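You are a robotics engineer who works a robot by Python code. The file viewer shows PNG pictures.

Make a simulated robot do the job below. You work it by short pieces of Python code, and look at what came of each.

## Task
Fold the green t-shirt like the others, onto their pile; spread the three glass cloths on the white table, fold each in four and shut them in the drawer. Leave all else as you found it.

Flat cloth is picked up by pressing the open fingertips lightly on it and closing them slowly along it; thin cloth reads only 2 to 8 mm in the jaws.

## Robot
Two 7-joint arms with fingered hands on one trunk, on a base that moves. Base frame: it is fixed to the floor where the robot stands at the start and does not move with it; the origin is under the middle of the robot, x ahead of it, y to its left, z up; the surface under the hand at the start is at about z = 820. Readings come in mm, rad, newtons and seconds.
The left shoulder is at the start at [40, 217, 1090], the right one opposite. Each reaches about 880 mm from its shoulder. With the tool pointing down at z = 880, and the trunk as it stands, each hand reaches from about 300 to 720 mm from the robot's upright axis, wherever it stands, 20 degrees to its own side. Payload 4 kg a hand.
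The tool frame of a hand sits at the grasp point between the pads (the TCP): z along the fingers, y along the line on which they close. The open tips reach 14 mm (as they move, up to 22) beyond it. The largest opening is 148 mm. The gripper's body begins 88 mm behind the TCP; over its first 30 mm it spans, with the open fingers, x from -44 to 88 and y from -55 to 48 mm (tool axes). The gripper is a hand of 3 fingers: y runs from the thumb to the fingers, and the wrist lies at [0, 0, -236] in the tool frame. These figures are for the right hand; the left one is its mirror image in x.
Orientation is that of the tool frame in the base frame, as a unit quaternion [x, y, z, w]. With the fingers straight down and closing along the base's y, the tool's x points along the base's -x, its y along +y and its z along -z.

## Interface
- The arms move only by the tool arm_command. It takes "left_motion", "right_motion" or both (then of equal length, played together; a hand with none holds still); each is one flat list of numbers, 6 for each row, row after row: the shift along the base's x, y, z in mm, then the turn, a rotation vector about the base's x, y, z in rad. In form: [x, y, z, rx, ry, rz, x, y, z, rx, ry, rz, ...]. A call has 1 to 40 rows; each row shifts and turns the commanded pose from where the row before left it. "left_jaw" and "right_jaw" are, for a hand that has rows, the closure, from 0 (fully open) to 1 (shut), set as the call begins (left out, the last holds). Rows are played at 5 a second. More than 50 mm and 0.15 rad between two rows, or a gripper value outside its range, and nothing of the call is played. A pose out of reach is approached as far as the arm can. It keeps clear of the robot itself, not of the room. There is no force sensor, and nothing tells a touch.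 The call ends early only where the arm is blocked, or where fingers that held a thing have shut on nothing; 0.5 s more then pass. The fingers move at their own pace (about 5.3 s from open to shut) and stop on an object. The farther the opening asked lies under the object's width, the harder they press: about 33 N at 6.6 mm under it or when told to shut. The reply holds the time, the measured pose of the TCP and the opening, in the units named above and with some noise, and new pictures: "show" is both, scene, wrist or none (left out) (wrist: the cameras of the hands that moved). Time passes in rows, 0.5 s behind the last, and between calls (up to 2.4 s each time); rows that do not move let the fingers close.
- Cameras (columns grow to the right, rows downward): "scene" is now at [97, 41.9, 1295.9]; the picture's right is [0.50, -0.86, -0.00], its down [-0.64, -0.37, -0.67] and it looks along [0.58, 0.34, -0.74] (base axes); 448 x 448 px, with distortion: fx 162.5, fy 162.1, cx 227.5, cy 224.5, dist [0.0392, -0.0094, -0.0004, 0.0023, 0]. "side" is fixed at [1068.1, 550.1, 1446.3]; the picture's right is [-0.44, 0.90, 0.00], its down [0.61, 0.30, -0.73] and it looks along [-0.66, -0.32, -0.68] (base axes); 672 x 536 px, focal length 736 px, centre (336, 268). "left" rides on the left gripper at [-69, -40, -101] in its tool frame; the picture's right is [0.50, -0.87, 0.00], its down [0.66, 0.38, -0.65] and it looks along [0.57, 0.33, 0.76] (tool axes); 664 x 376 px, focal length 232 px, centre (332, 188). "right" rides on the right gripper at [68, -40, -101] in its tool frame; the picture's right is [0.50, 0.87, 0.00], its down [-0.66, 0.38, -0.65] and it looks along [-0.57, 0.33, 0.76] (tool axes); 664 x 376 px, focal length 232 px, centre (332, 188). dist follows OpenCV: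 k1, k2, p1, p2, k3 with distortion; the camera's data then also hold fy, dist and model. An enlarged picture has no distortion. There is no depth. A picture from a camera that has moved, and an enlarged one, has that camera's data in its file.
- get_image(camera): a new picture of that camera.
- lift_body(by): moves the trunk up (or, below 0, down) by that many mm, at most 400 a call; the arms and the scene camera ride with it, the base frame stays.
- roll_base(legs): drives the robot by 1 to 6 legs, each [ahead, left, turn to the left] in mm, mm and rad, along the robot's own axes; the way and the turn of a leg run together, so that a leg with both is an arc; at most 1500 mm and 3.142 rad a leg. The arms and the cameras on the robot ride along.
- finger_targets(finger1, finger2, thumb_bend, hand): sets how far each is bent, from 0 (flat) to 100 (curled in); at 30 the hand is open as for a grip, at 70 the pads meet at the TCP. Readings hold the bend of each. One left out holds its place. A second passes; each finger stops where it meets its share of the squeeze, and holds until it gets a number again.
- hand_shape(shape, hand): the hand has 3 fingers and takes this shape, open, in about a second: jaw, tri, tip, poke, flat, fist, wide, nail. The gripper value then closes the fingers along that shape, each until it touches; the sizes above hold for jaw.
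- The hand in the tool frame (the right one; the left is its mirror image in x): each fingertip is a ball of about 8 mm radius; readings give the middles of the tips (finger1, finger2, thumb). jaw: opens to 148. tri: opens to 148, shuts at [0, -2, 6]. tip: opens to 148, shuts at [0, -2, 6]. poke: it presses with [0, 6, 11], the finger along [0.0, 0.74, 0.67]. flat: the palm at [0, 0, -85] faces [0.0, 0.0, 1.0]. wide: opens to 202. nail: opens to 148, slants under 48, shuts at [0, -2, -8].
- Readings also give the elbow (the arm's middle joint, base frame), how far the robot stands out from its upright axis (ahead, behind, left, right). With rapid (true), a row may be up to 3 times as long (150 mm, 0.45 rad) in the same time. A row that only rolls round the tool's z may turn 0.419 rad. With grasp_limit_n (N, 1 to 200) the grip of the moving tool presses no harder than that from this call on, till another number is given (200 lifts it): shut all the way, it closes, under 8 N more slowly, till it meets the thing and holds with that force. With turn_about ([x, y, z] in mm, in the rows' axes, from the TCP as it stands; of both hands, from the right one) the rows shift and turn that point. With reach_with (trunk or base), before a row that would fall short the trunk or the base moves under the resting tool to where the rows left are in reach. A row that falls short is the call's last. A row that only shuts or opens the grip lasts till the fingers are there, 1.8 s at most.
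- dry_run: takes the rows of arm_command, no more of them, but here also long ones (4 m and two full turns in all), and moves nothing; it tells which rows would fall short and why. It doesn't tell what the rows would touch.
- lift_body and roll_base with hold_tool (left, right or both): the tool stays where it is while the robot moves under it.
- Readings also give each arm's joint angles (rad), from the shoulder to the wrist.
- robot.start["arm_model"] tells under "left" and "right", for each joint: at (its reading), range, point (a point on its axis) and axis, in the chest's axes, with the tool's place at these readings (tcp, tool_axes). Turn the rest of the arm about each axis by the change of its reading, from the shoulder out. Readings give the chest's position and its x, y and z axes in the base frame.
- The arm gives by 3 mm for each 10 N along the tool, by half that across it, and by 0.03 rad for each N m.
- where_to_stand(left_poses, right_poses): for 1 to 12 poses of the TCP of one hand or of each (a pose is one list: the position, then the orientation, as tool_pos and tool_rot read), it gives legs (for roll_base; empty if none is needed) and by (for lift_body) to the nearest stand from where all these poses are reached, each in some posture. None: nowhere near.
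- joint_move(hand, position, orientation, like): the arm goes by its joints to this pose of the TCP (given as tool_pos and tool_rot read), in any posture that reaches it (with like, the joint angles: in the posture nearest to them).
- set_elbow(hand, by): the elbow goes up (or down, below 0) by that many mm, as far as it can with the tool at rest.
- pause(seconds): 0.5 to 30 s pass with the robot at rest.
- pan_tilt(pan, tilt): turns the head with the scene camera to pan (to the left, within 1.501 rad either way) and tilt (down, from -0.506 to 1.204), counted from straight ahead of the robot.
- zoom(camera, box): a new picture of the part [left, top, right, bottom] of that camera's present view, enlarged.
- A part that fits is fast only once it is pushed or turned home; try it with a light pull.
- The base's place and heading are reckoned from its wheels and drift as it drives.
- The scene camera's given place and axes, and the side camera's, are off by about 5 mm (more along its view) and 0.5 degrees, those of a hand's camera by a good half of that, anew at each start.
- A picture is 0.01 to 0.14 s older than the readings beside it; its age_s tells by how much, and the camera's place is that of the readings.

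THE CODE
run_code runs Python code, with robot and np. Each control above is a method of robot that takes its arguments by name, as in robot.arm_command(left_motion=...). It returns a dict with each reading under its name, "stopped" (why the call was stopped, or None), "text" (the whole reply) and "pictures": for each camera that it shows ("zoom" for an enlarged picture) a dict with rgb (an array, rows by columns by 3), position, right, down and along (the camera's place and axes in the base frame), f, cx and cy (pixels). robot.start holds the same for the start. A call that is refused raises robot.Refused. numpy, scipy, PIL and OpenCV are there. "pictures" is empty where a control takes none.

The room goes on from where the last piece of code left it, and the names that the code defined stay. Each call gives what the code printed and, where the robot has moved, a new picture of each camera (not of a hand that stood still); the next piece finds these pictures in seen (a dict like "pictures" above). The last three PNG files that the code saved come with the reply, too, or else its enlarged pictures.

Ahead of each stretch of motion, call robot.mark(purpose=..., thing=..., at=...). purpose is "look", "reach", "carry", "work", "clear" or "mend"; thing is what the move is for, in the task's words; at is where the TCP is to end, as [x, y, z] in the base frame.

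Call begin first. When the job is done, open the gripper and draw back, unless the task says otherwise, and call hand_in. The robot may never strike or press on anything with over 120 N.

Request:
begin()

```text
The code runs in /workdir/runs/start0.
clock: 0.0
left_tool_pos: [443.3, 469.6, 995.4]
left_tool_rot: [0.001, 1.0, 0.0, -0.001]
left_opening: 147.8
left_shape: jaw
left_bend: [30.0, 30.0, 30.0]
left_fingertips: [[-70.2, 40.5, 6.2], [70.5, 40.7, 5.8], [0.6, -82.0, 6.2]]
left_joint angles: [1.789, -0.129, 1.391, 1.611, -1.019, -2.201, 0.822]
left_elbow: [396.0, 199.0, 1174.0]
right_tool_pos: [451.6, -28.4, 1011.8]
right_tool_rot: [0.004, 1.0, 0.0, -0.001]
right_opening: 147.8
right_shape: jaw
right_bend: [30.0, 30.0, 30.0]
right_fingertips: [[70.8, 41.2, 5.9], [-70.5, 41.0, 6.0], [-0.5, -81.6, 5.2]]
right_joint angles: [1.864, 0.3, -1.452, 1.695, -2.012, 2.15, 2.271]
right_elbow: [381.0, -296.0, 1197.0]
trunk travel left (down, up): [-259.0, 246.0]
robot x, y, heading: [-1.8, -0.2, 0.0]
stands out: [540.0, 280.0, 530.0, 360.0]
chest position: [5.3, 0.7, 1088.8]
chest axes: [[1.0, 0.0, -0.0049], [0.0, 1.0, -0.0007], [0.0049, 0.0007, 1.0]]
head pan, tilt: [0.527, 0.829]
at 0 s; pictures: scene, right, left, side
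```

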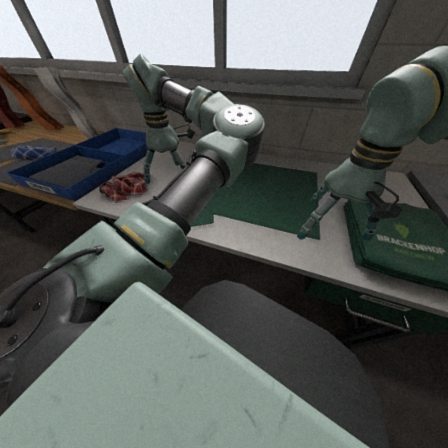

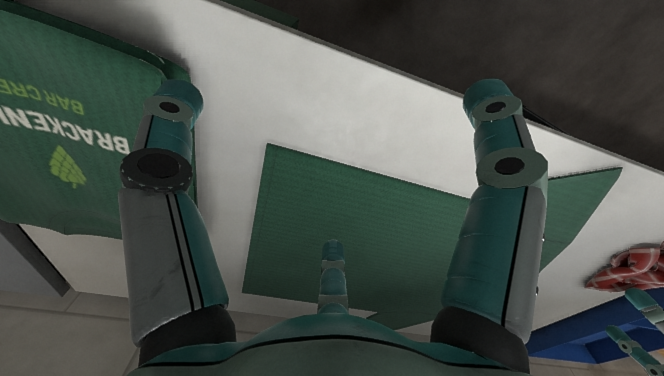

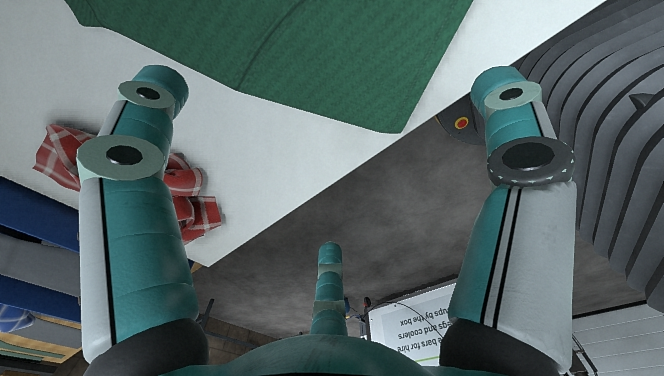

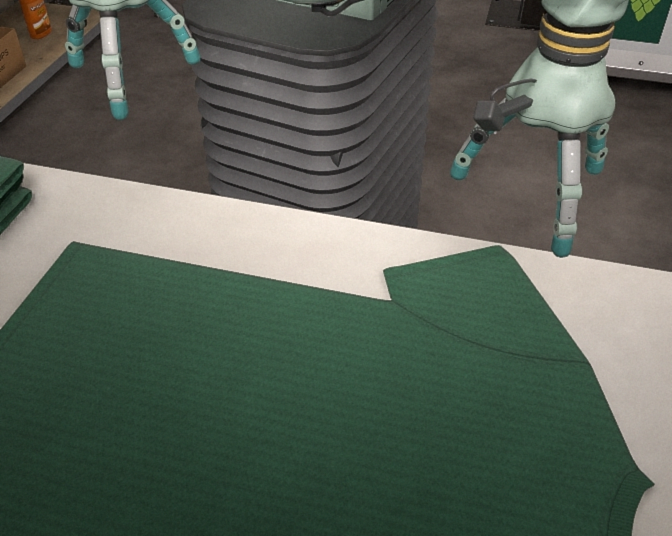

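```python
import json, os
print(robot.start.keys())
for k,v in robot.start.items():
    if k not in ('pictures','text'): print(k, v)
for c,p in robot.start['pictures'].items():
    print(c, {k:(v if k!='rgb' else v.shape) for k,v in p.items()})
print([m for m in dir(robot) if not m.startswith('_')])
from PIL import Image
r=robot.zoom(camera='scene',box=[0,60,224,284])
r=robot.zoom(camera='scene',box=[224,130,448,354])
```

```text
dict_keys(['stopped', 'text', 'clock', 'left_tool_pos', 'left_tool_rot', 'left_opening', 'left_shape', 'left_bend', 'left_fingertips', 'left_joint angles', 'left_elbow', 'right_tool_pos', 'right_tool_rot', 'right_opening', 'right_shape', 'right_bend', 'right_fingertips', 'right_joint angles', 'right_elbow', 'trunk travel left (down, up)', 'robot x, y, heading', 'stands out', 'chest position', 'chest axes', 'head pan, tilt', 'pictures', 'arm_model'])
stopped None
clock 0.0
left_tool_pos [443.3, 469.6, 995.4]
left_tool_rot [0.001, 1.0, 0.0, -0.001]
left_opening 147.8
left_shape jaw
left_bend [30.0, 30.0, 30.0]
left_fingertips [[-70.2, 40.5, 6.2], [70.5, 40.7, 5.8], [0.6, -82.0, 6.2]]
left_joint angles [1.789, -0.129, 1.391, 1.611, -1.019, -2.201, 0.822]
left_elbow [396.0, 199.0, 1174.0]
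right_tool_pos [451.6, -28.4, 1011.8]
right_tool_rot [0.004, 1.0, 0.0, -0.001]
right_opening 147.8
right_shape jaw
right_bend [30.0, 30.0, 30.0]
right_fingertips [[70.8, 41.2, 5.9], [-70.5, 41.0, 6.0], [-0.5, -81.6, 5.2]]
right_joint angles [1.864, 0.3, -1.452, 1.695, -2.012, 2.15, 2.271]
right_elbow [381.0, -296.0, 1197.0]
trunk travel left (down, up) [-259.0, 246.0]
robot x, y, heading [-1.8, -0.2, 0.0]
stands out [540.0, 280.0, 530.0, 360.0]
chest position [5.3, 0.7, 1088.8]
chest axes [[1.0, 0.0, -0.0049], [0.0, 1.0, -0.0007], [0.0049, 0.0007, 1.0]]
head pan, tilt [0.527, 0.829]
arm_model {'left': {'at': [1.78949, -0.12828, 1.39173, 1.61146, -1.01997, -2.20121, 0.82222], 'range': [[-1.15192, 2.96706], [-0.40143, 2.56563], [-2.56563, 2.56563], [0.03491, 2.51327], [-2.86234, 2.86234], [-2.86234, 2.86234], [-3.00197, 3.00197]], 'point': [[34.7, 145.7, 1.1], [34.7, 215.8, 1.1], [140.6, 201.8, 25.2], [390.4, 198.4, 87.5], [423.4, 282.9, 111.5], [431.7, 468.0, 148.0], [432.2, 468.1, 93.0]], 'axis': [[0.0, -1.0, -0.0007], [-0.2217, -0.0006, 0.9751], [-0.9671, 0.1281, -0.2198], [-0.2404, -0.1772, 0.9544], [-0.044, -0.9802, -0.1931], [0.5845, -0.6358, 0.5041], [-0.0077, -0.001, 1.0]], 'slides': [False, False, False, False, False, False, False], 'tcp': [433.5, 468.2, -87.7], 'tool_axes': [[-1.0, 0.0014, -0.0077], [0.0014, 1.0, 0.001], [0.0077, 0.001, -1.0]]}, 'right': {'at': [1.86471, 0.2995, -1.45281, 1.69489, -2.01149, 2.15007, 2.27085], 'range': [[-1.15192, 2.96706], [-0.40143, 2.56563], [-2.56563, 2.56563], [0.03491, 2.51327], [-2.86234, 2.86234], [-2.86234, 2.86234], [-3.00197, 3.00197]], 'point': [[34.7, -147.1, 0.9], [34.7, -217.3, 0.9], [134.7, -249.6, 31.6], [375.6, -296.6, 109.5], [415.3, -214.9, 133.1], [439.9, -30.2, 163.9], [440.3, -30.1, 108.9]], 'axis': [[0.0, -1.0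, -0.0007], [0.2943, 0.0006, -0.9557], [0.9132, -0.2952, 0.281], [-0.3255, -0.1131, 0.9388], [0.1303, 0.978, 0.163], [-0.5481, 0.6683, -0.503], [0.0073, 0.0018, -1.0]], 'slides': [False, False, False, False, False, False, False], 'tcp': [441.6, -29.8, -71.8], 'tool_axes': [[-0.9999, 0.0092, -0.0073], [0.0092, 1.0, 0.0018], [0.0073, 0.0018, -1.0]]}}
scene {'position': array([  97. ,   41.9, 1295.9]), 'right': array([ 0.5024, -0.8646, -0.0019]), 'down': array([-0.6406, -0.3708, -0.6724]), 'along': array([ 0.5807,  0.3391, -0.7402]), 'f': 162.5, 'cx': 227.5, 'cy': 224.5, 'fy': 162.1, 'dist': array([ 0.0392, -0.0094, -0.0004,  0.0023,  0.    ]), 'model': 'radial', 'age_s': 0.023, 'rgb': (448, 448, 3)}
right {'position': array([ 383.2,  -68. , 1112.7]), 'right': array([-0.4926,  0.8703,  0.0017]), 'down': array([0.6607, 0.3726, 0.6517]), 'along': array([ 0.5665,  0.3222, -0.7585]), 'f': 232.1, 'cx': 332.0, 'cy': 188.0, 'age_s': 0.047, 'rgb': (376, 664, 3)}
left {'position': array([ 511.4,  430.1, 1097.6]), 'right': array([-0.5007, -0.8656,  0.0022]), 'down': array([-0.6529,  0.3794,  0.6556]), 'along': array([-0.5683,  0.3269, -0.7552]), 'f': 232.1, 'cx': 332.0, 'cy': 188.0, 'age_s': 0.024, 'rgb': (376, 664, 3)}
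side {'position': array([1068.1,  550.1, 1446.3]), 'right': array([-0.4422,  0.8969,  0.    ]), 'down': array([ 0.6105,  0.301 , -0.7326]), 'along': array([-0.6571, -0.324 , -0.6806]), 'f': 736.3, 'cx': 336.0, 'cy': 268.0, 'age_s': 0.033, 'rgb': (536, 672, 3)}
['Refused', 'start']
at 0 s; pictures: 002_zoom.png, 003_zoom.png
```

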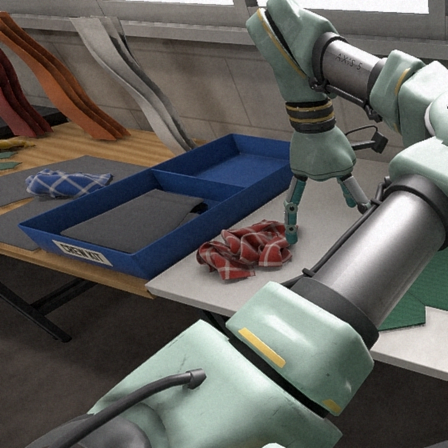

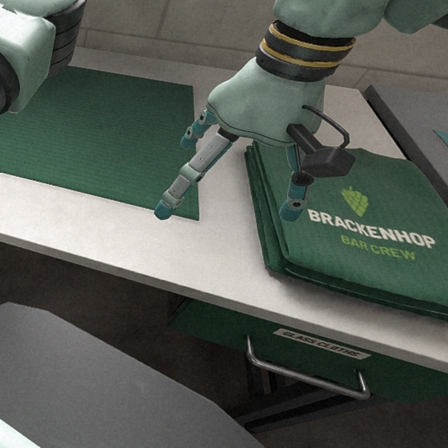

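```python
import cv2, pickle
from PIL import Image
from scipy.spatial.transform import Rotation as Rot
P={}
def save(p,name,scale=1):
    im=Image.fromarray(np.asarray(p['rgb'] if isinstance(p,dict) else p).astype(np.uint8))
    if scale!=1: im=im.resize((int(im.width*scale),int(im.height*scale)),Image.LANCZOS)
    im.save(name+'.png')
def ray(p,u,v):
    f=p['f']; fy=p.get('fy',f)
    if 'dist' in p and p['dist'] is not None:
        K=np.array([[f,0,p['cx']],[0,fy,p['cy']],[0,0,1.]])
        x,y=cv2.undistortPointsIter(np.array([[[u,v]]],float),K,np.array(p['dist'],float),None,None,(3,100,1e-9))[0,0]
    else:
        x=(u-p['cx'])/f; y=(v-p['cy'])/fy
    d=x*np.array(p['right'])+y*np.array(p['down'])+np.array(p['along'])
    return np.array(p['position'],float), d/np.linalg.norm(d)
def hit(p,u,v,z=820.):
    o,d=ray(p,u,v); return o+d*(z-o[2])/d[2]
def proj(p,X):
    X=np.asarray(X,float); d=X-np.array(p['position'])
    zc=d@np.array(p['along']); x=d@np.array(p['right'])/zc; y=d@np.array(p['down'])/zc
    if 'dist' in p and p['dist'] is not None:
        k1,k2,p1,p2,k3=p['dist']; r2=x*x+y*y
        s=1+k1*r2+k2*r2**2+k3*r2**3
        x,y=x*s+2*p1*x*y+p2*(r2+2*x*x), y*s+p1*(r2+2*y*y)+2*p2*x*y
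    return np.stack([p['cx']+p['f']*x,p['cy']+p.get('fy',p['f'])*y],-1), zc
def tri(*obs):
    A=np.zeros((3,3));b=np.zeros(3);rs=[]
    for p,u,v in obs:
        o,d=ray(p,u,v);M=np.eye(3)-np.outer(d,d);A+=M;b+=M@o;rs.append((o,M))
    X=np.linalg.solve(A,b); return X,[round(float(np.linalg.norm(M@(X-o))),1) for o,M in rs]
def ortho(p,x0,x1,y0,y1,z=820.,s=1.0,grid=50):
    # picture: up = +x, left = +y
    xs=np.arange(x1,x0,-1/s); ys=np.arange(y1,y0,-1/s)
    X,Y=np.meshgrid(xs,ys,indexing='ij')
    uv,zc=proj(p,np.stack([X,Y,np.full_like(X,z)],-1))
    d=np.stack([X,Y,np.full_like(X,z)],-1)-p['position']
    bad=(zc/np.linalg.norm(d,axis=-1)<0.4)
    uv[bad]=-10
    im=cv2.remap(np.ascontiguousarray(p['rgb']),(uv[...,0]-0.5).astype(np.float32),(uv[...,1]-0.5).astype(np.float32),cv2.INTER_CUBIC)
    if grid:
        ov=im.copy()
        for x in range(int(np.ceil(x0/grid)*grid),int(x1),grid):
            r=int((x1-x)*s); cv2.line(ov,(0,r),(im.shape[1],r),(255,255,0),1)
        for y in range(int(np.ceil(y0/grid)*grid),int(y1),grid):
            c=int((y1-y)*s); cv2.line(ov,(c,0),(c,im.shape[0]),(255,255,0),1)
        im=cv2.addWeighted(im,0.75,ov,0.25,0)
        for x in range(int(np.ceil(x0/grid)*grid),int(x1),grid):
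            r=int((x1-x)*s); cv2.putText(im,str(x),(2,r-2),0,0.4,(255,255,0),1)
        st=grid if grid*s>=40 else 2*grid
        for y in range(int(np.ceil(y0/st)*st),int(y1),st):
            c=int((y1-y)*s); cv2.putText(im,str(y),(c+1,12),0,0.4,(0,255,255),1)
    return im
np.set_printoptions(precision=1,suppress=True)
P['start']=robot.start['pictures']
robot.mark(purpose='look',thing='pile of t-shirts and drawer',at=[451.6,-28.4,1011.8])
r=robot.pan_tilt(pan=-0.55,tilt=0.8)
P['s1']=r['pictures']['scene']
save(P['s1'],'a',2)
print(r['text'])
```

```text
clock: 1.7
left_tool_pos: [443.2, 469.3, 995.2]
left_tool_rot: [0.001, 1.0, -0.001, -0.002]
left_opening: 147.8
left_shape: jaw
left_bend: [30.0, 30.0, 30.0]
left_fingertips: [[-70.2, 40.5, 6.2], [70.5, 40.7, 5.8], [0.6, -82.0, 6.2]]
left_joint angles: [1.789, -0.129, 1.393, 1.611, -1.021, -2.201, 0.822]
left_elbow: [396.0, 199.0, 1174.0]
right_tool_pos: [452.0, -28.3, 1011.6]
right_tool_rot: [0.004, 1.0, 0.0, -0.002]
right_opening: 147.8
right_shape: jaw
right_bend: [30.0, 30.0, 30.0]
right_fingertips: [[70.8, 41.2, 5.9], [-70.5, 41.0, 6.0], [-0.5, -81.6, 5.2]]
right_joint angles: [1.864, 0.298, -1.454, 1.693, -2.011, 2.15, 2.269]
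right_elbow: [382.0, -295.0, 1197.0]
trunk travel left (down, up): [-259.0, 246.0]
robot x, y, heading: [-1.8, -0.2, 0.0]
stands out: [540.0, 280.0, 530.0, 360.0]
chest position: [5.4, 0.7, 1088.8]
chest axes: [[1.0, 0.0, -0.0049], [0.0, 1.0, -0.0006], [0.0049, 0.0006, 1.0]]
head pan, tilt: [-0.55, 0.799]
at 2 s; pictures: scene, side, a.png
```

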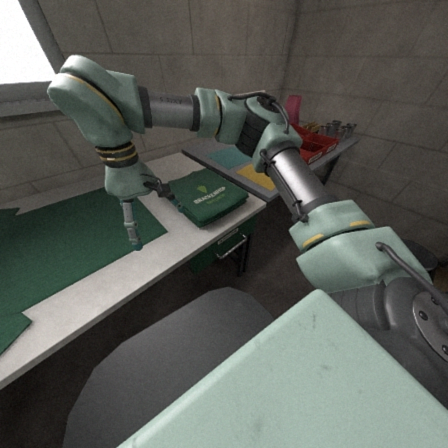

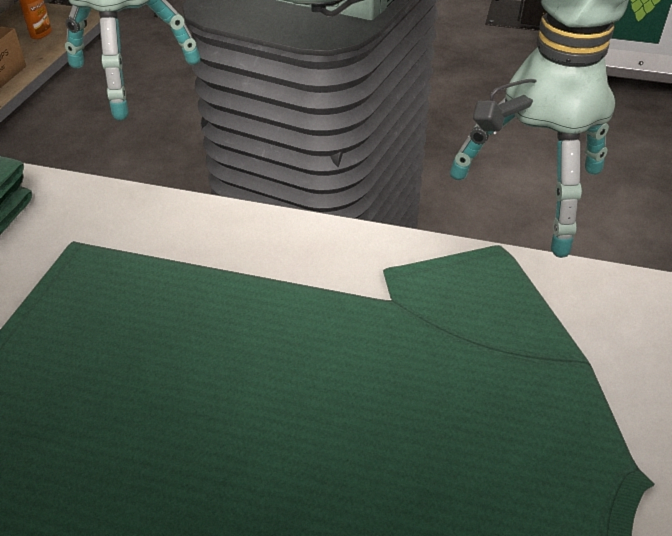

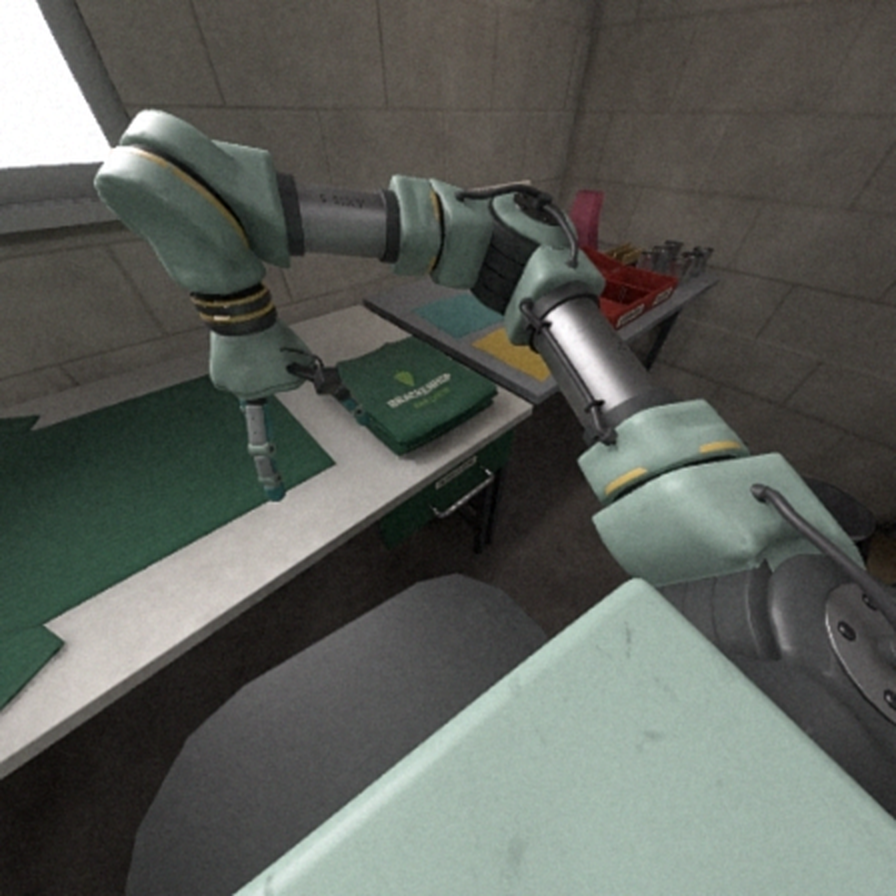

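```python
r=robot.zoom(camera='scene',box=[160,155,270,265]); P['z_pile']=r['pictures']['zoom']
save(P['z_pile'],'a',2)
print({k:v for k,v in P['z_pile'].items() if k!='rgb'})
S=P['start']
im=ortho(S['scene'],250,1150,-600,1400,s=0.6); save(im,'b')
im=ortho(P['s1'],250,1150,-1000,600,s=0.7); save(im,'c')
```

```text
{'position': array([  97.4,  -42.6, 1298.5]), 'right': array([-0.5, -0.9,  0. ]), 'down': array([-0.6,  0.4, -0.7]), 'along': array([ 0.6, -0.4, -0.7]), 'f': 663.8, 'cx': 274.9, 'cy': 282.3, 'age_s': 0.037}
at 2 s; pictures: a.png, b.png, c.png
```

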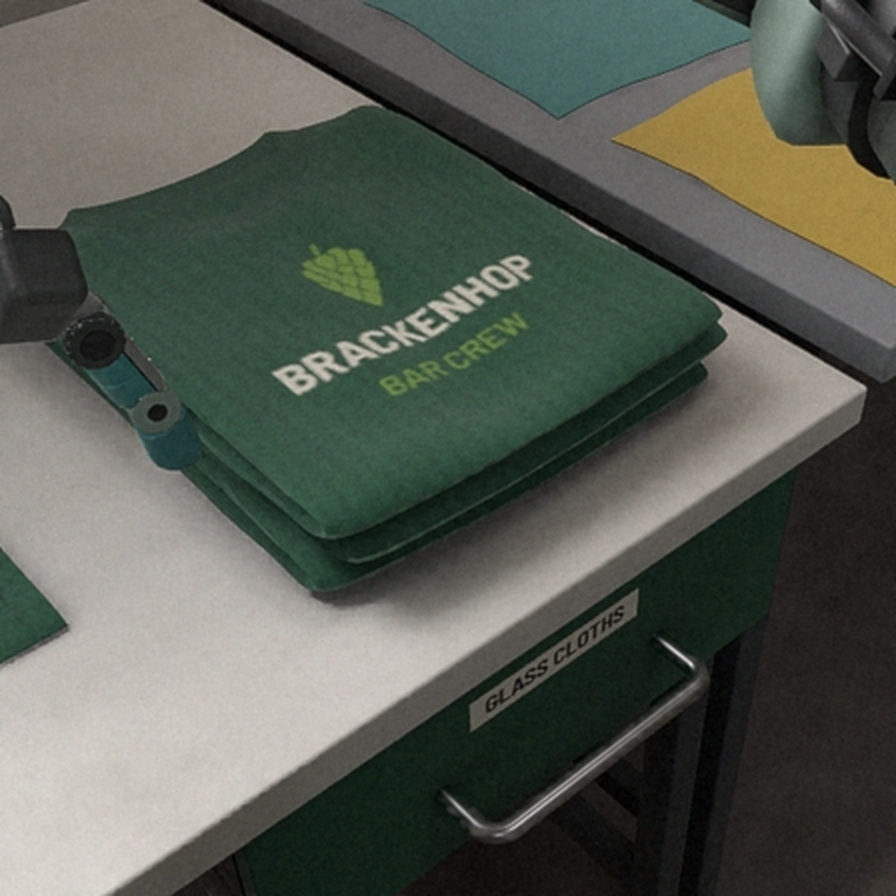

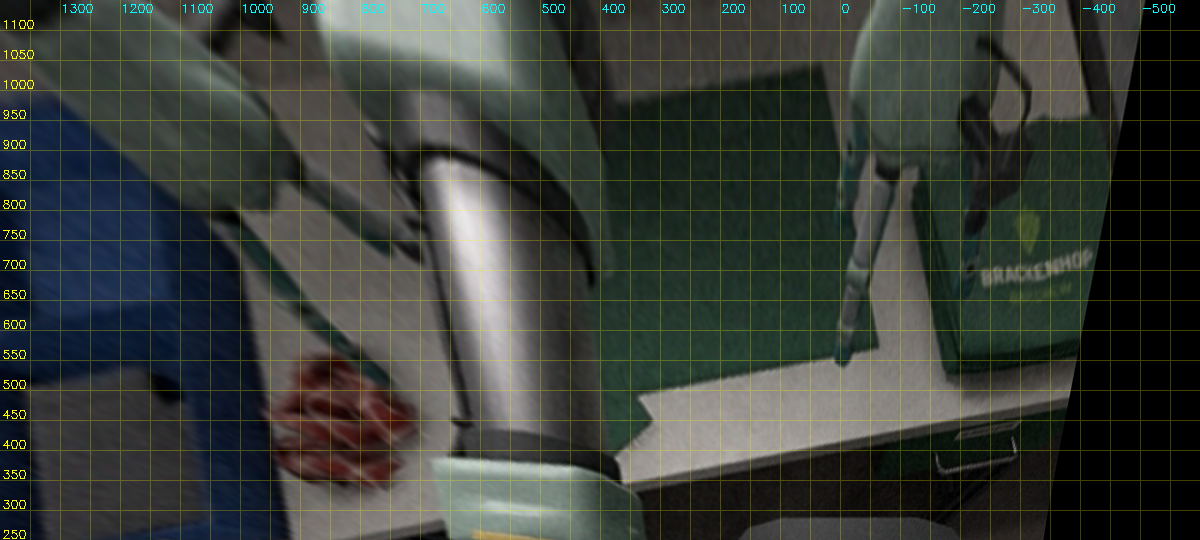

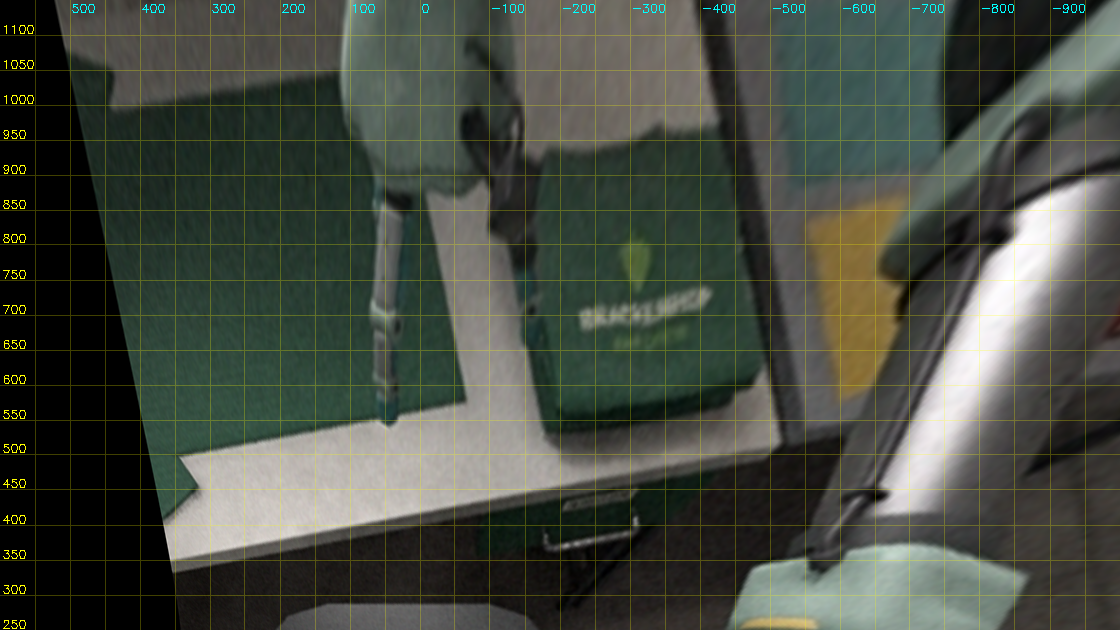

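```python
np.set_printoptions(precision=3,suppress=True)
r=robot.zoom(camera='scene',box=[200,80,380,260]); P['z_rt']=r['pictures']['zoom']; save(P['z_rt'],'c',2)
robot.mark(purpose='look',thing='glass cloths',at=[443.3,469.6,995.4])
r=robot.pan_tilt(pan=1.1,tilt=0.55)
P['s2']=r['pictures']['scene']
save(P['s2'],'a',2)
r=robot.zoom(camera='scene',box=[90,130,270,310]); P['z_l']=r['pictures']['zoom']; save(P['z_l'],'b',2)
```

```text
at 4 s; pictures: scene, side, c.png, a.png, b.png
```

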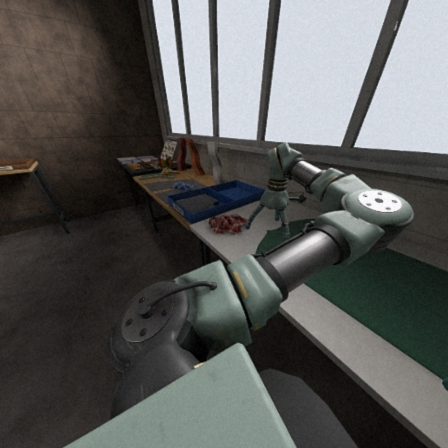

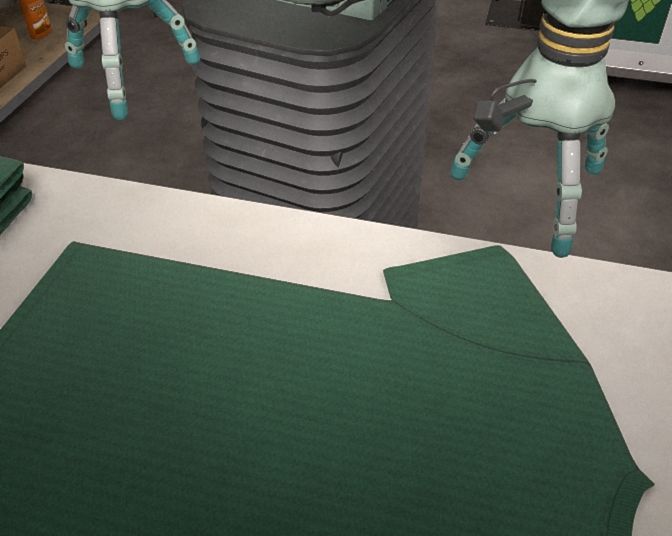

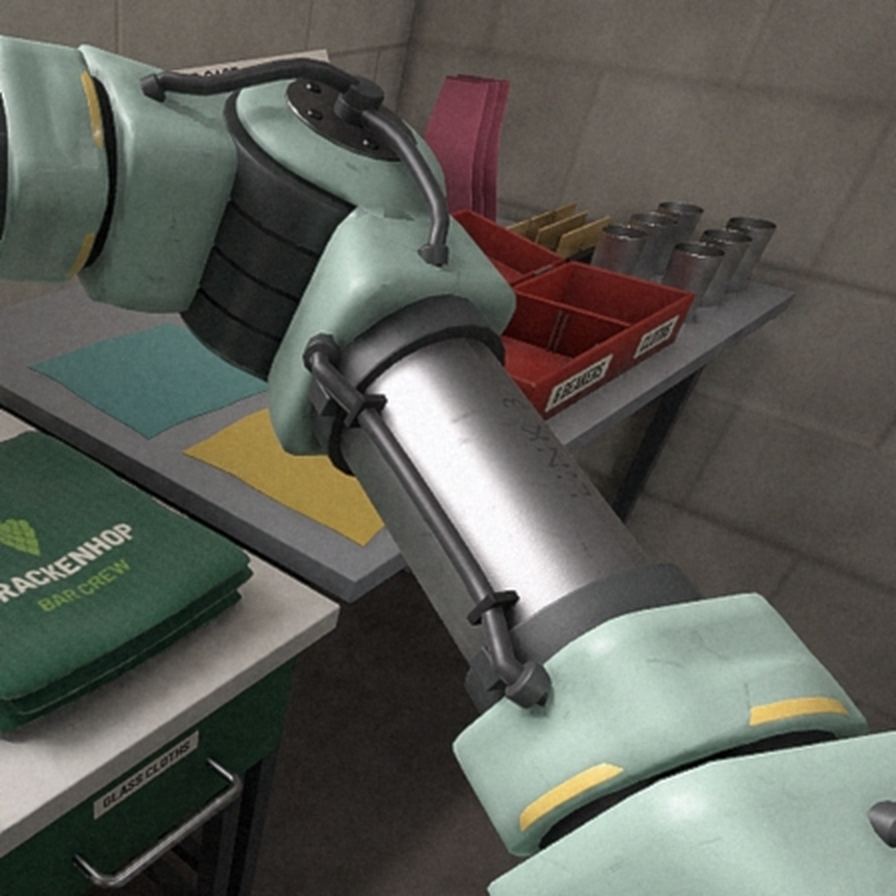

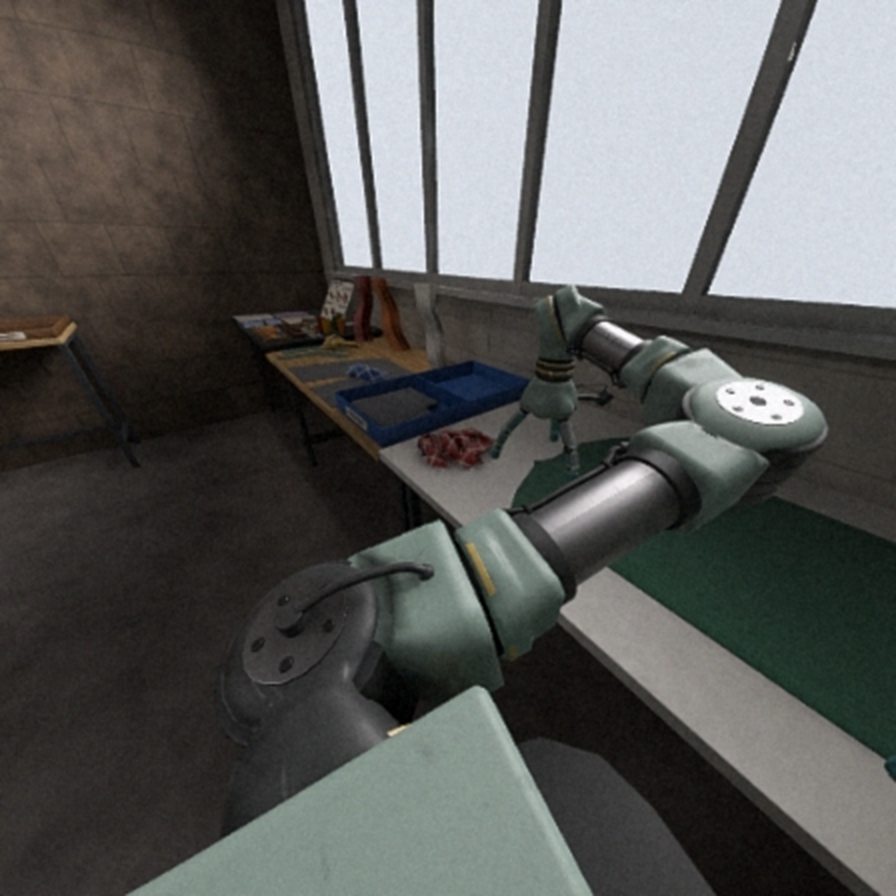

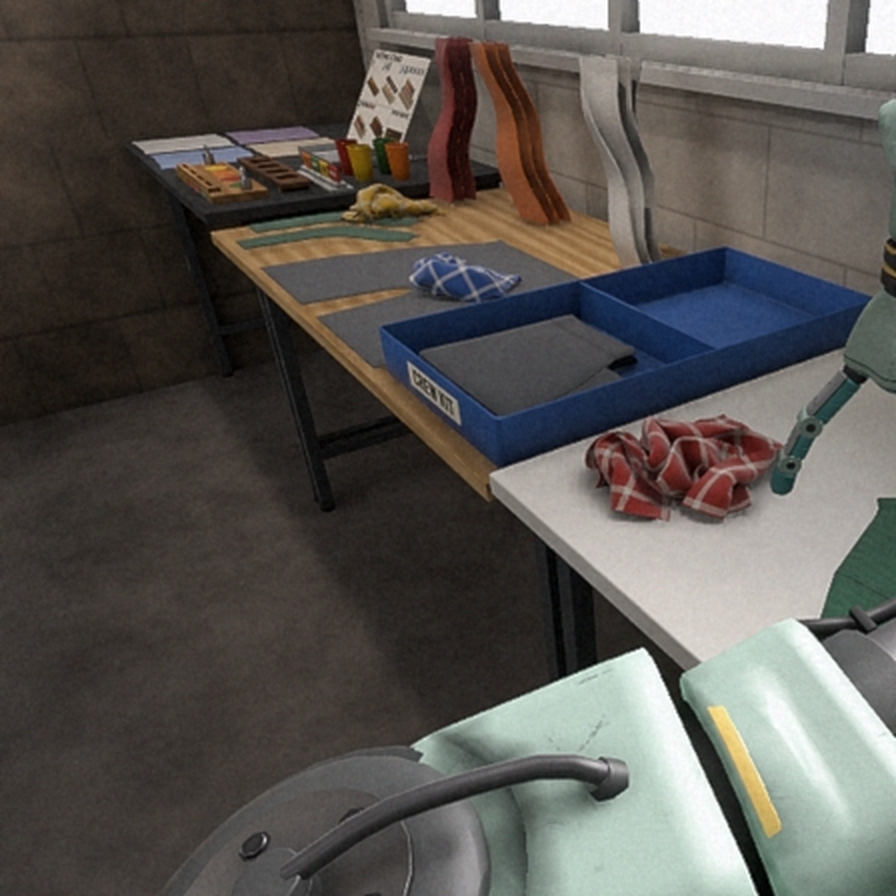

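```python
r=robot.zoom(camera='scene',box=[140,155,205,220]); P['z_l2']=r['pictures']['zoom']; save(P['z_l2'],'a',2)
r=robot.zoom(camera='scene',box=[0,130,75,205]); P['z_l3']=r['pictures']['zoom']; save(P['z_l3'],'b',2)
r=robot.zoom(camera='left',box=[330,250,520,376]); save(r['pictures']['zoom'],'c',1.4)
```

```text
at 4 s; pictures: a.png, b.png, c.png
```

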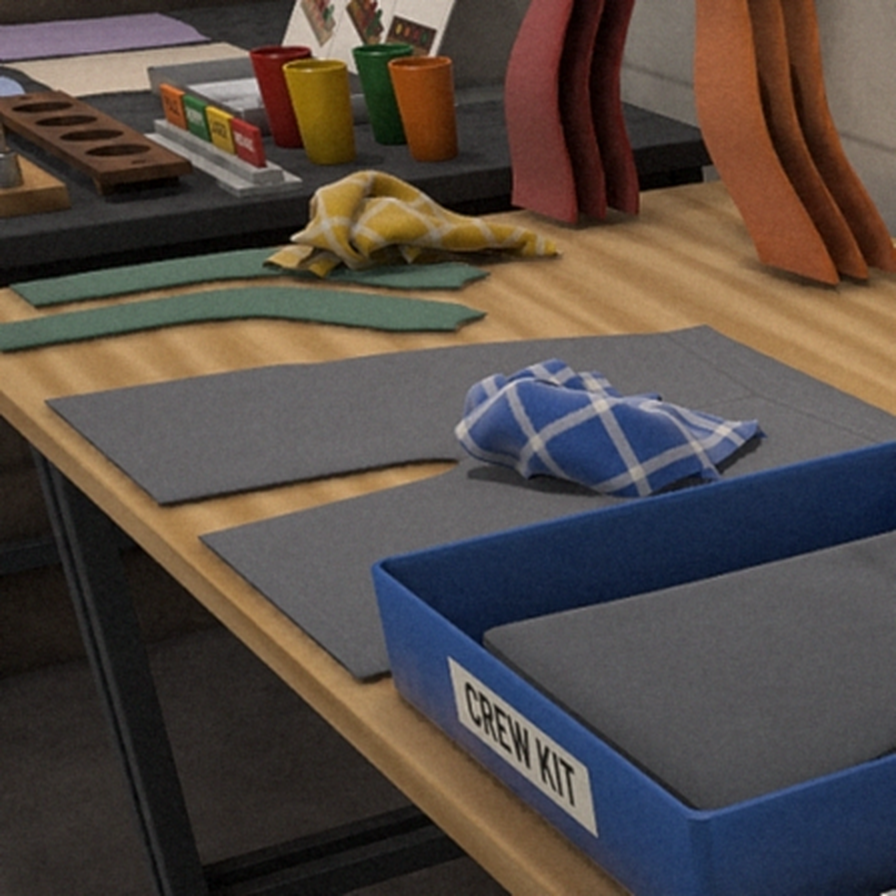

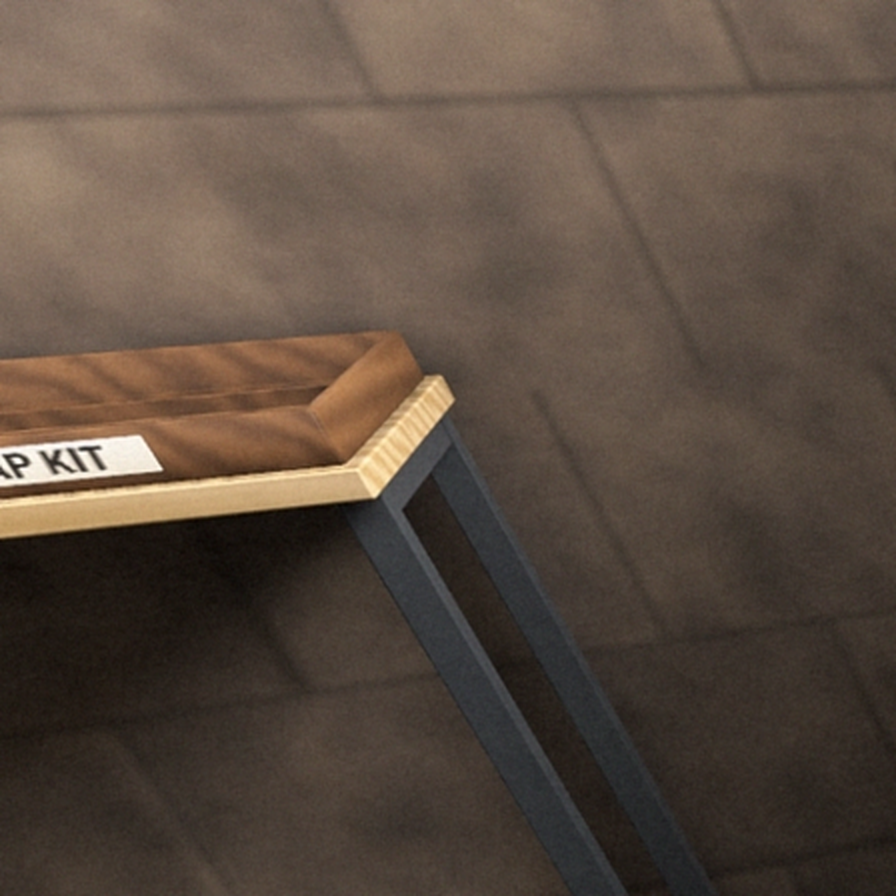

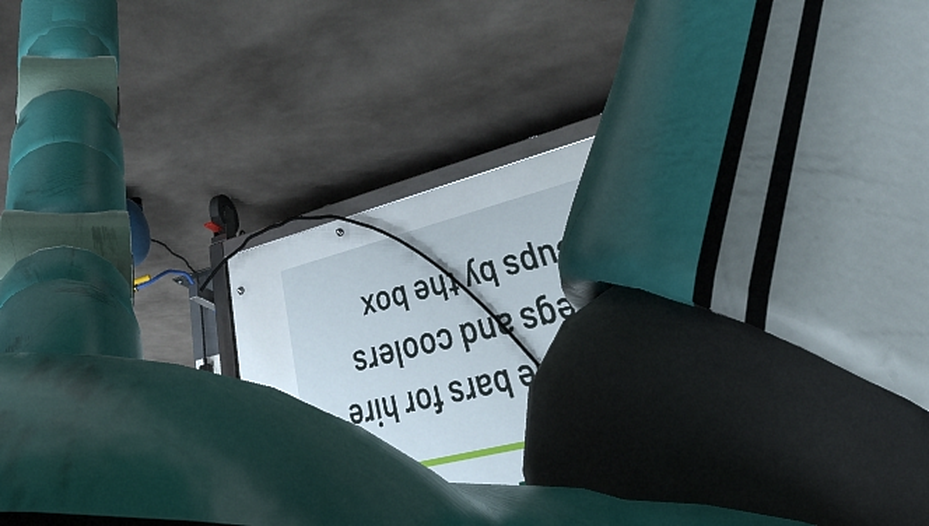

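```python
np.set_printoptions(precision=1,suppress=True)
sd=S['side']
for n,(u,v) in dict(e1=(25,164),e2=(671,271),hem=(74,242),pit=(391,300),sl1=(384,270),sl2=(500,246),sh=(591,364),col=(654,484)).items():
    print(n,hit(sd,u,v))
r=robot.zoom(camera='scene',box=[230,170,448,388]); P['z_sh']=r['pictures']['zoom']; save(P['z_sh'],'a',2)
# check table height by triangulation of hem corner / armpit
print(tri((sd,74,242),(P['s1'],167.5,231.5)))
print(tri((sd,74,242),(S['right'],268,143.5)))
print(tri((sd,384,270),(S['right'],622,167.5)))
print(tri((sd,384,270),(P['s1'],32,322)))
def ortho2(p,th,u0,u1,v0,v1,z=820.,s=1.0,grid=50):
    R=Rot.from_euler('z',-th).as_matrix()
    q=dict(p)
    for k in ('position','right','down','along'): q[k]=R@np.array(p[k])
    return ortho(q,u0,u1,v0,v1,z,s,grid)
a=hit(sd,25,164);b=hit(sd,671,271); TH=np.arctan2(-(b-a)[0],(b-a)[1]); print(TH)
save(ortho2(sd,TH,350,1250,-400,900,s=0.8),'b')
save(ortho2(S['right'],TH,350,1300,-700,800,s=0.8),'c')
```

```text
e1 [ 464.1 -258.8  820. ]
e2 [284.  628.2 820. ]
hem [569.4 -75.3 820. ]
pit [484.7 335.7 820. ]
sl1 [440.3 307.2 820. ]
sl2 [332.3 423.4 820. ]
sh [478.5 571.  820. ]
col [600.2 656.2 820. ]
(array([574.9, -65.7, 827.1]), [2.0, 2.0])
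(array([572.7, -66.8, 825.2]), [3.0, 3.0])
(array([390.5, 319.2, 841.6]), [53.2, 53.2])
(array([448.7, 310.9, 828.7]), [0.4, 0.4])
0.20032742927084915
at 4 s; pictures: a.png, b.png, c.png
```

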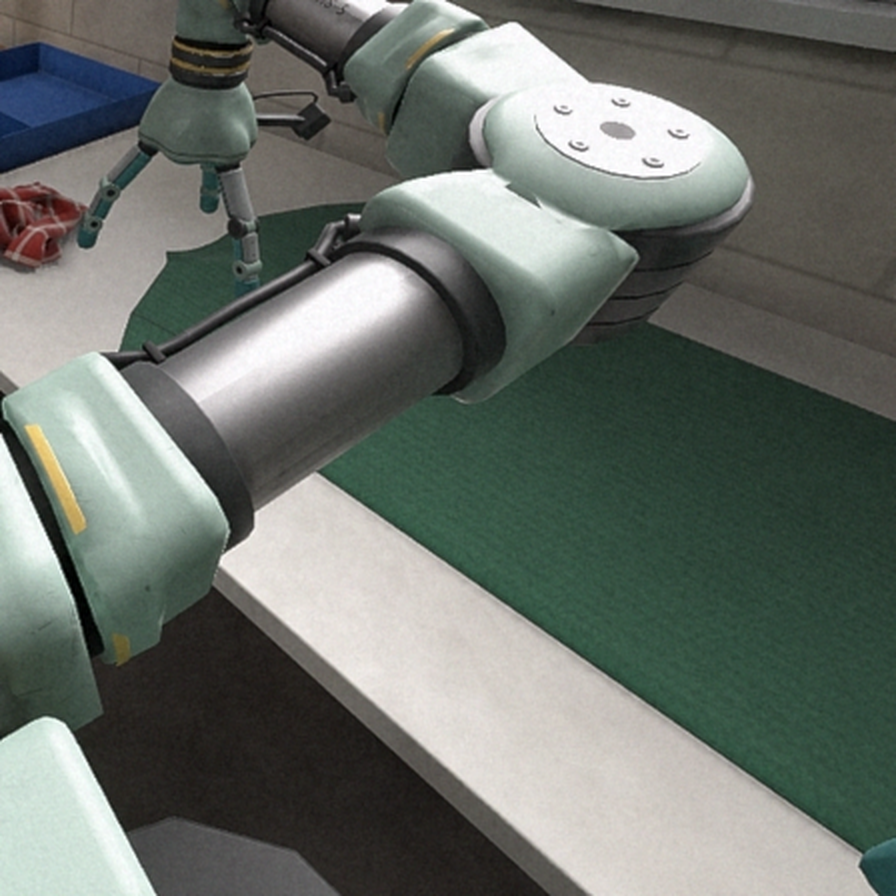

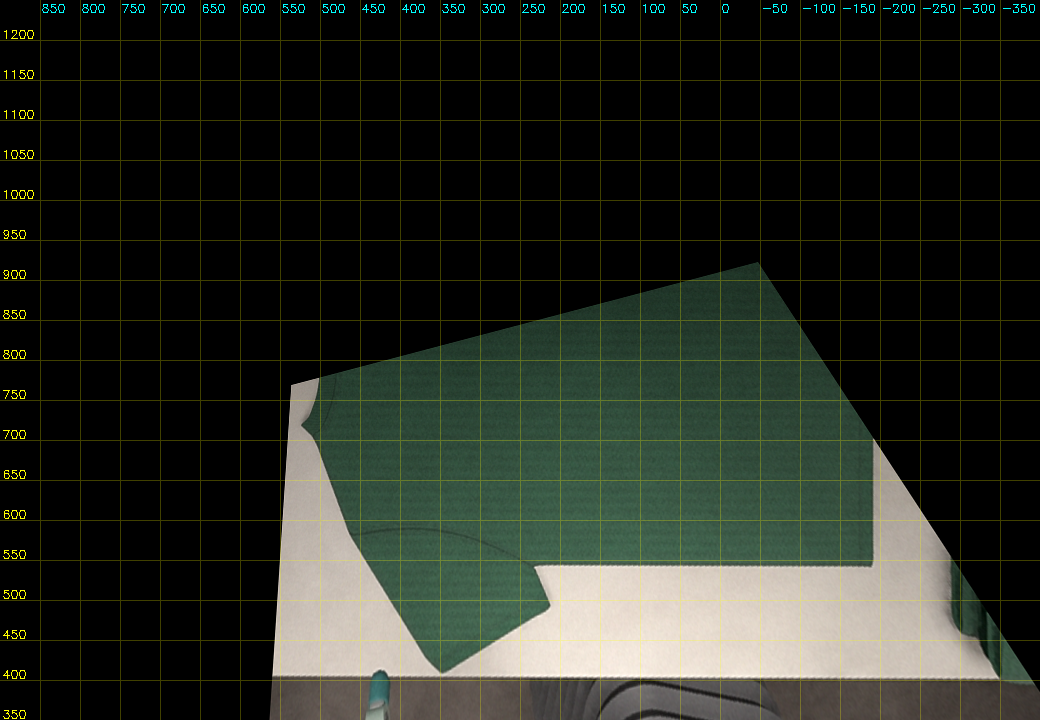

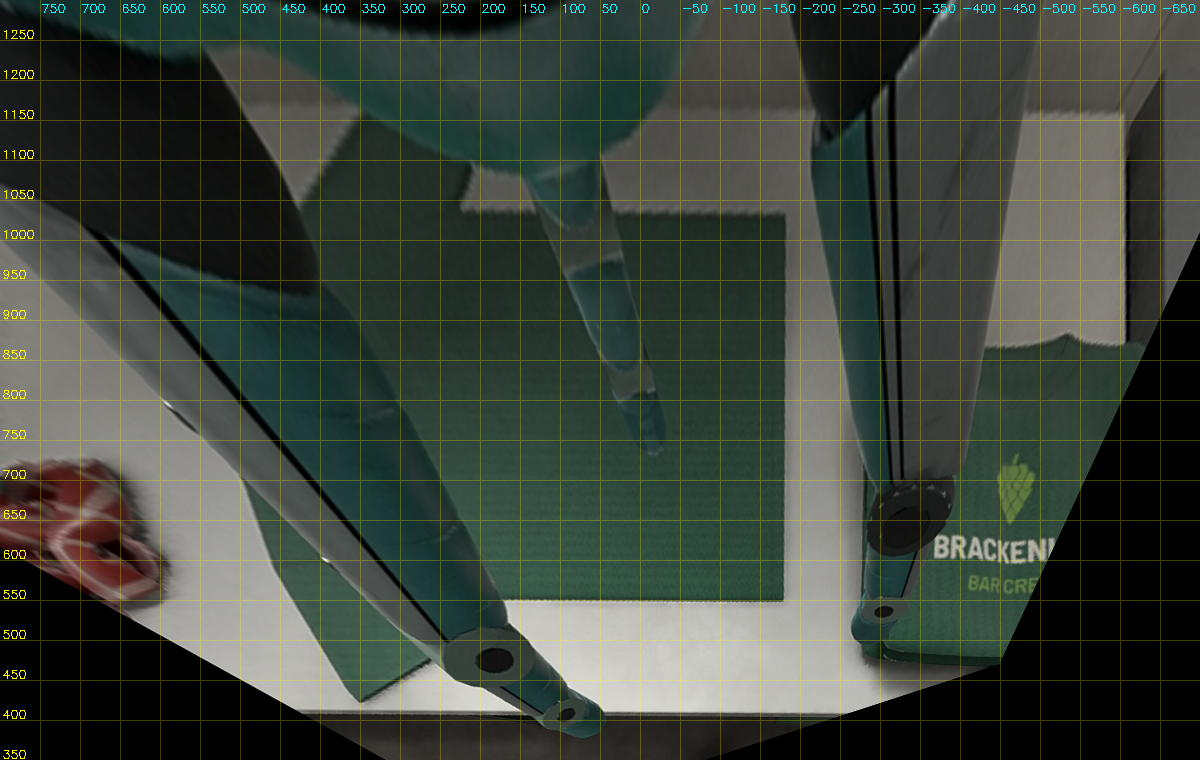

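```python
r=robot.zoom(camera='side',box=[160,0,460,240]); save(r['pictures']['zoom'],'a',1.3)
r=robot.zoom(camera='side',box=[0,140,140,270]); save(r['pictures']['zoom'],'b',1.3)
r=robot.zoom(camera='side',box=[540,420,672,536]); save(r['pictures']['zoom'],'c',1.3)
```

```text
at 4 s; pictures: a.png, b.png, c.png
```

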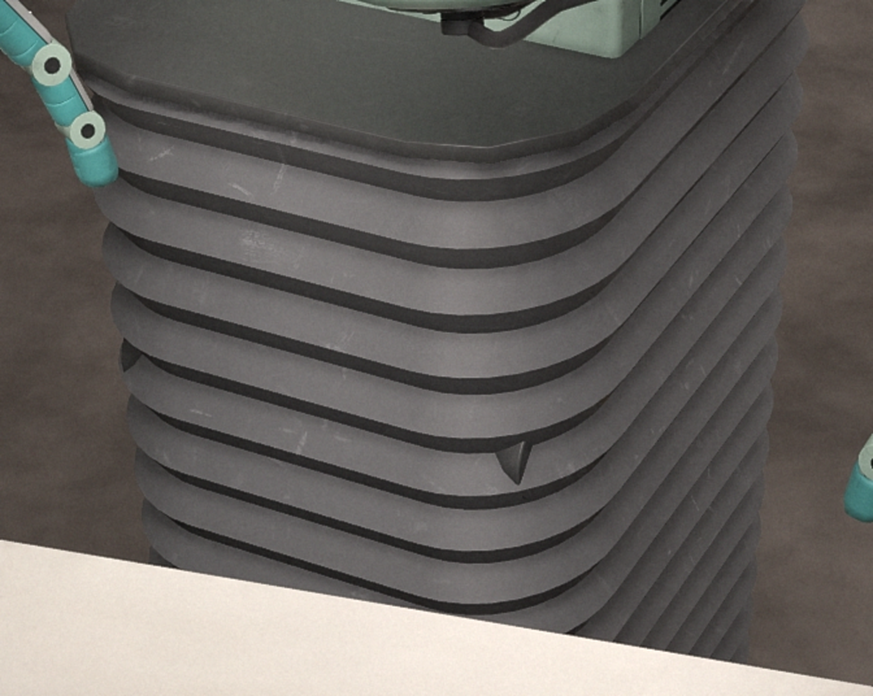

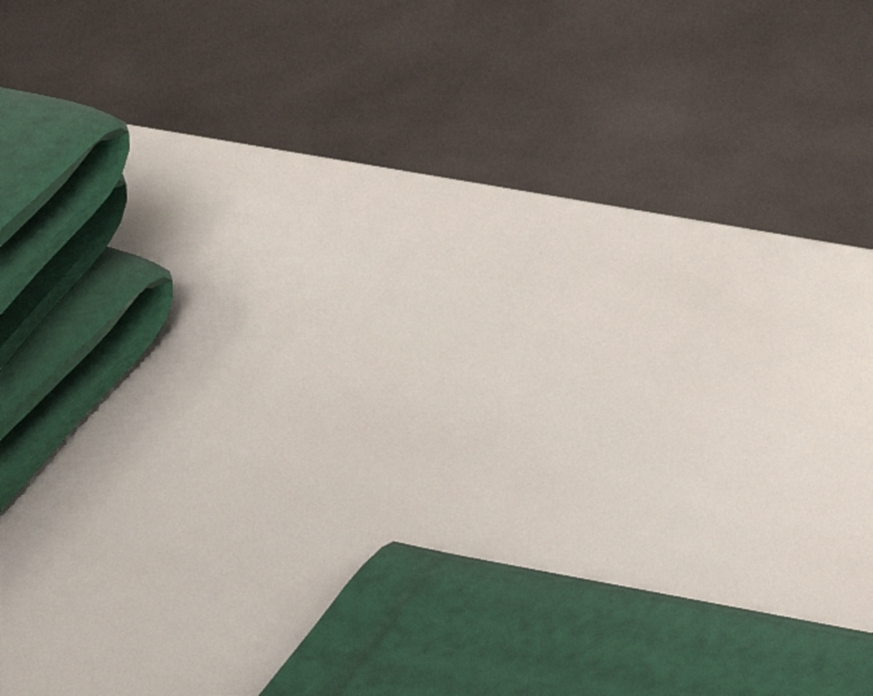

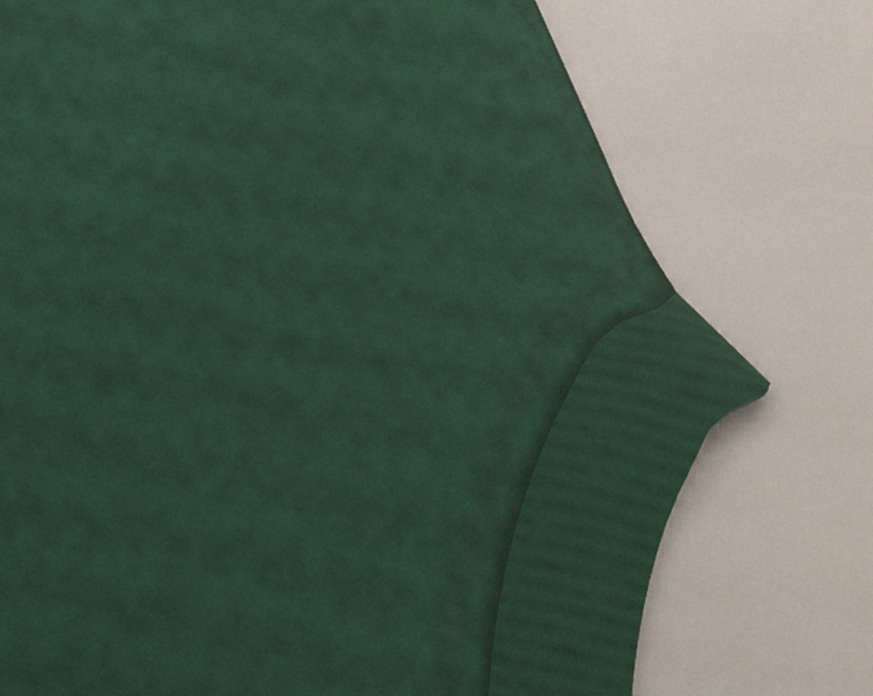

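```python
for z in (700,750,800,820,850,900,950):
    print(z, hit(sd,310,48,z), hit(sd,328.4,50,z), hit(sd,215,30,z),'|', hit(P['s1'],120,344,z), hit(P['s1'],207,291,z), hit(P['s1'],230,287,z))
# arm model
AM=robot.start['arm_model']
def fk(hand,q):
    m=AM[hand]; R=np.eye(3); t=np.zeros(3); pts=[]
    for i in range(7):
        a=np.array(m['axis'][i]);p=np.array(m['point'][i])
        pts.append(R@p+t)
        Ri=Rot.from_rotvec(a/np.linalg.norm(a)*(q[i]-m['at'][i])).as_matrix()
        t=t+R@(p-Ri@p); R=R@Ri
    return R@np.array(m['tcp'])+t, R@np.array(m['tool_axes']).T, np.array(pts)
for h in ('left','right'):
    print(fk(h,AM[h]['at'])); print(fk(h,[0]*7))
```

```text
700 [-263.6 -170.2  700. ] [-273.  -129.7  700. ] [-246.5 -406.2  700. ] | [336.1 181.2 700. ] [ 339.9 -105.1  700. ] [ 308.7 -184.6  700. ]
750 [-174.4 -121.9  750. ] [-183.2  -84.2  750. ] [-158.5 -342.1  750. ] | [316.1 162.5 750. ] [319.7 -99.9 750. ] [ 291.  -172.8  750. ]
800 [-85.2 -73.7 800. ] [-93.3 -38.6 800. ] [ -70.4 -278.1  800. ] | [296.2 143.8 800. ] [299.4 -94.7 800. ] [ 273.4 -160.9  800. ]
820 [-49.5 -54.4 820. ] [-57.4 -20.4 820. ] [ -35.2 -252.5  820. ] | [288.2 136.4 820. ] [291.3 -92.6 820. ] [ 266.3 -156.2  820. ]
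850 [  4.  -25.4 850. ] [ -3.5   6.9 850. ] [  17.7 -214.   850. ] | [276.3 125.1 850. ] [279.1 -89.4 850. ] [ 255.7 -149.   850. ]
900 [ 93.2  22.8 900. ] [ 86.4  52.5 900. ] [ 105.8 -149.9  900. ] | [256.3 106.4 900. ] [258.9 -84.2 900. ] [ 238.1 -137.2  900. ]
950 [182.5  71.1 950. ] [176.2  98.  950. ] [193.8 -85.9 950. ] | [236.4  87.7 950. ] [238.6 -79.  950. ] [ 220.4 -125.3  950. ]
(array([433.5, 468.2, -87.7]), array([[-1.,  0.,  0.],
       [ 0.,  1.,  0.],
       [-0.,  0., -1.]]), array([[ 34.7, 145.7,   1.1],
       [ 34.7, 215.8,   1.1],
       [140.6, 201.8,  25.2],
       [390.4, 198.4,  87.5],
       [423.4, 282.9, 111.5],
       [431.7, 468. , 148. ],
       [432.2, 468.1,  93. ]]))
(array([  39.1,  216.5, -877.5]), array([[-0.,  1.,  0.],
       [ 1.,  0.,  0.],
       [ 0.,  0., -1.]]), array([[  34.7,  145.7,    1.1],
       [  34.7,  215.8,    1.2],
       [  35.2,  215.9, -108.3],
       [  66.5,  216.1, -363.9],
       [  37. ,  216.1, -453. ],
       [  37.9,  216.2, -641.8],
       [  38.3,  216.2, -696.8]]))
(array([441.6, -29.8, -71.8]), array([[-1.,  0.,  0.],
       [ 0.,  1.,  0.],
       [-0.,  0., -1.]]), array([[  34.7, -147.1,    0.9],
       [  34.7, -217.3,    0.9],
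       [ 134.7, -249.6,   31.6],
       [ 375.6, -296.6,  109.5],
       [ 415.3, -214.9,  133.1],
       [ 439.9,  -30.2,  163.9],
       [ 440.3,  -30.1,  108.9]]))
(array([  38.9, -216.7, -877.9]), array([[-0.,  1.,  0.],
       [ 1.,  0.,  0.],
       [ 0.,  0., -1.]]), array([[  34.7, -147.1,    0.9],
       [  34.7, -217.3,    0.8],
       [  35.2, -217.2, -108.6],
       [  66.5, -217.1, -364.2],
       [  36.9, -217. , -453.3],
       [  37.8, -216.9, -642.2],
       [  38.1, -216.8, -697.2]]))
at 4 s; pictures: none, as the robot has not moved
```

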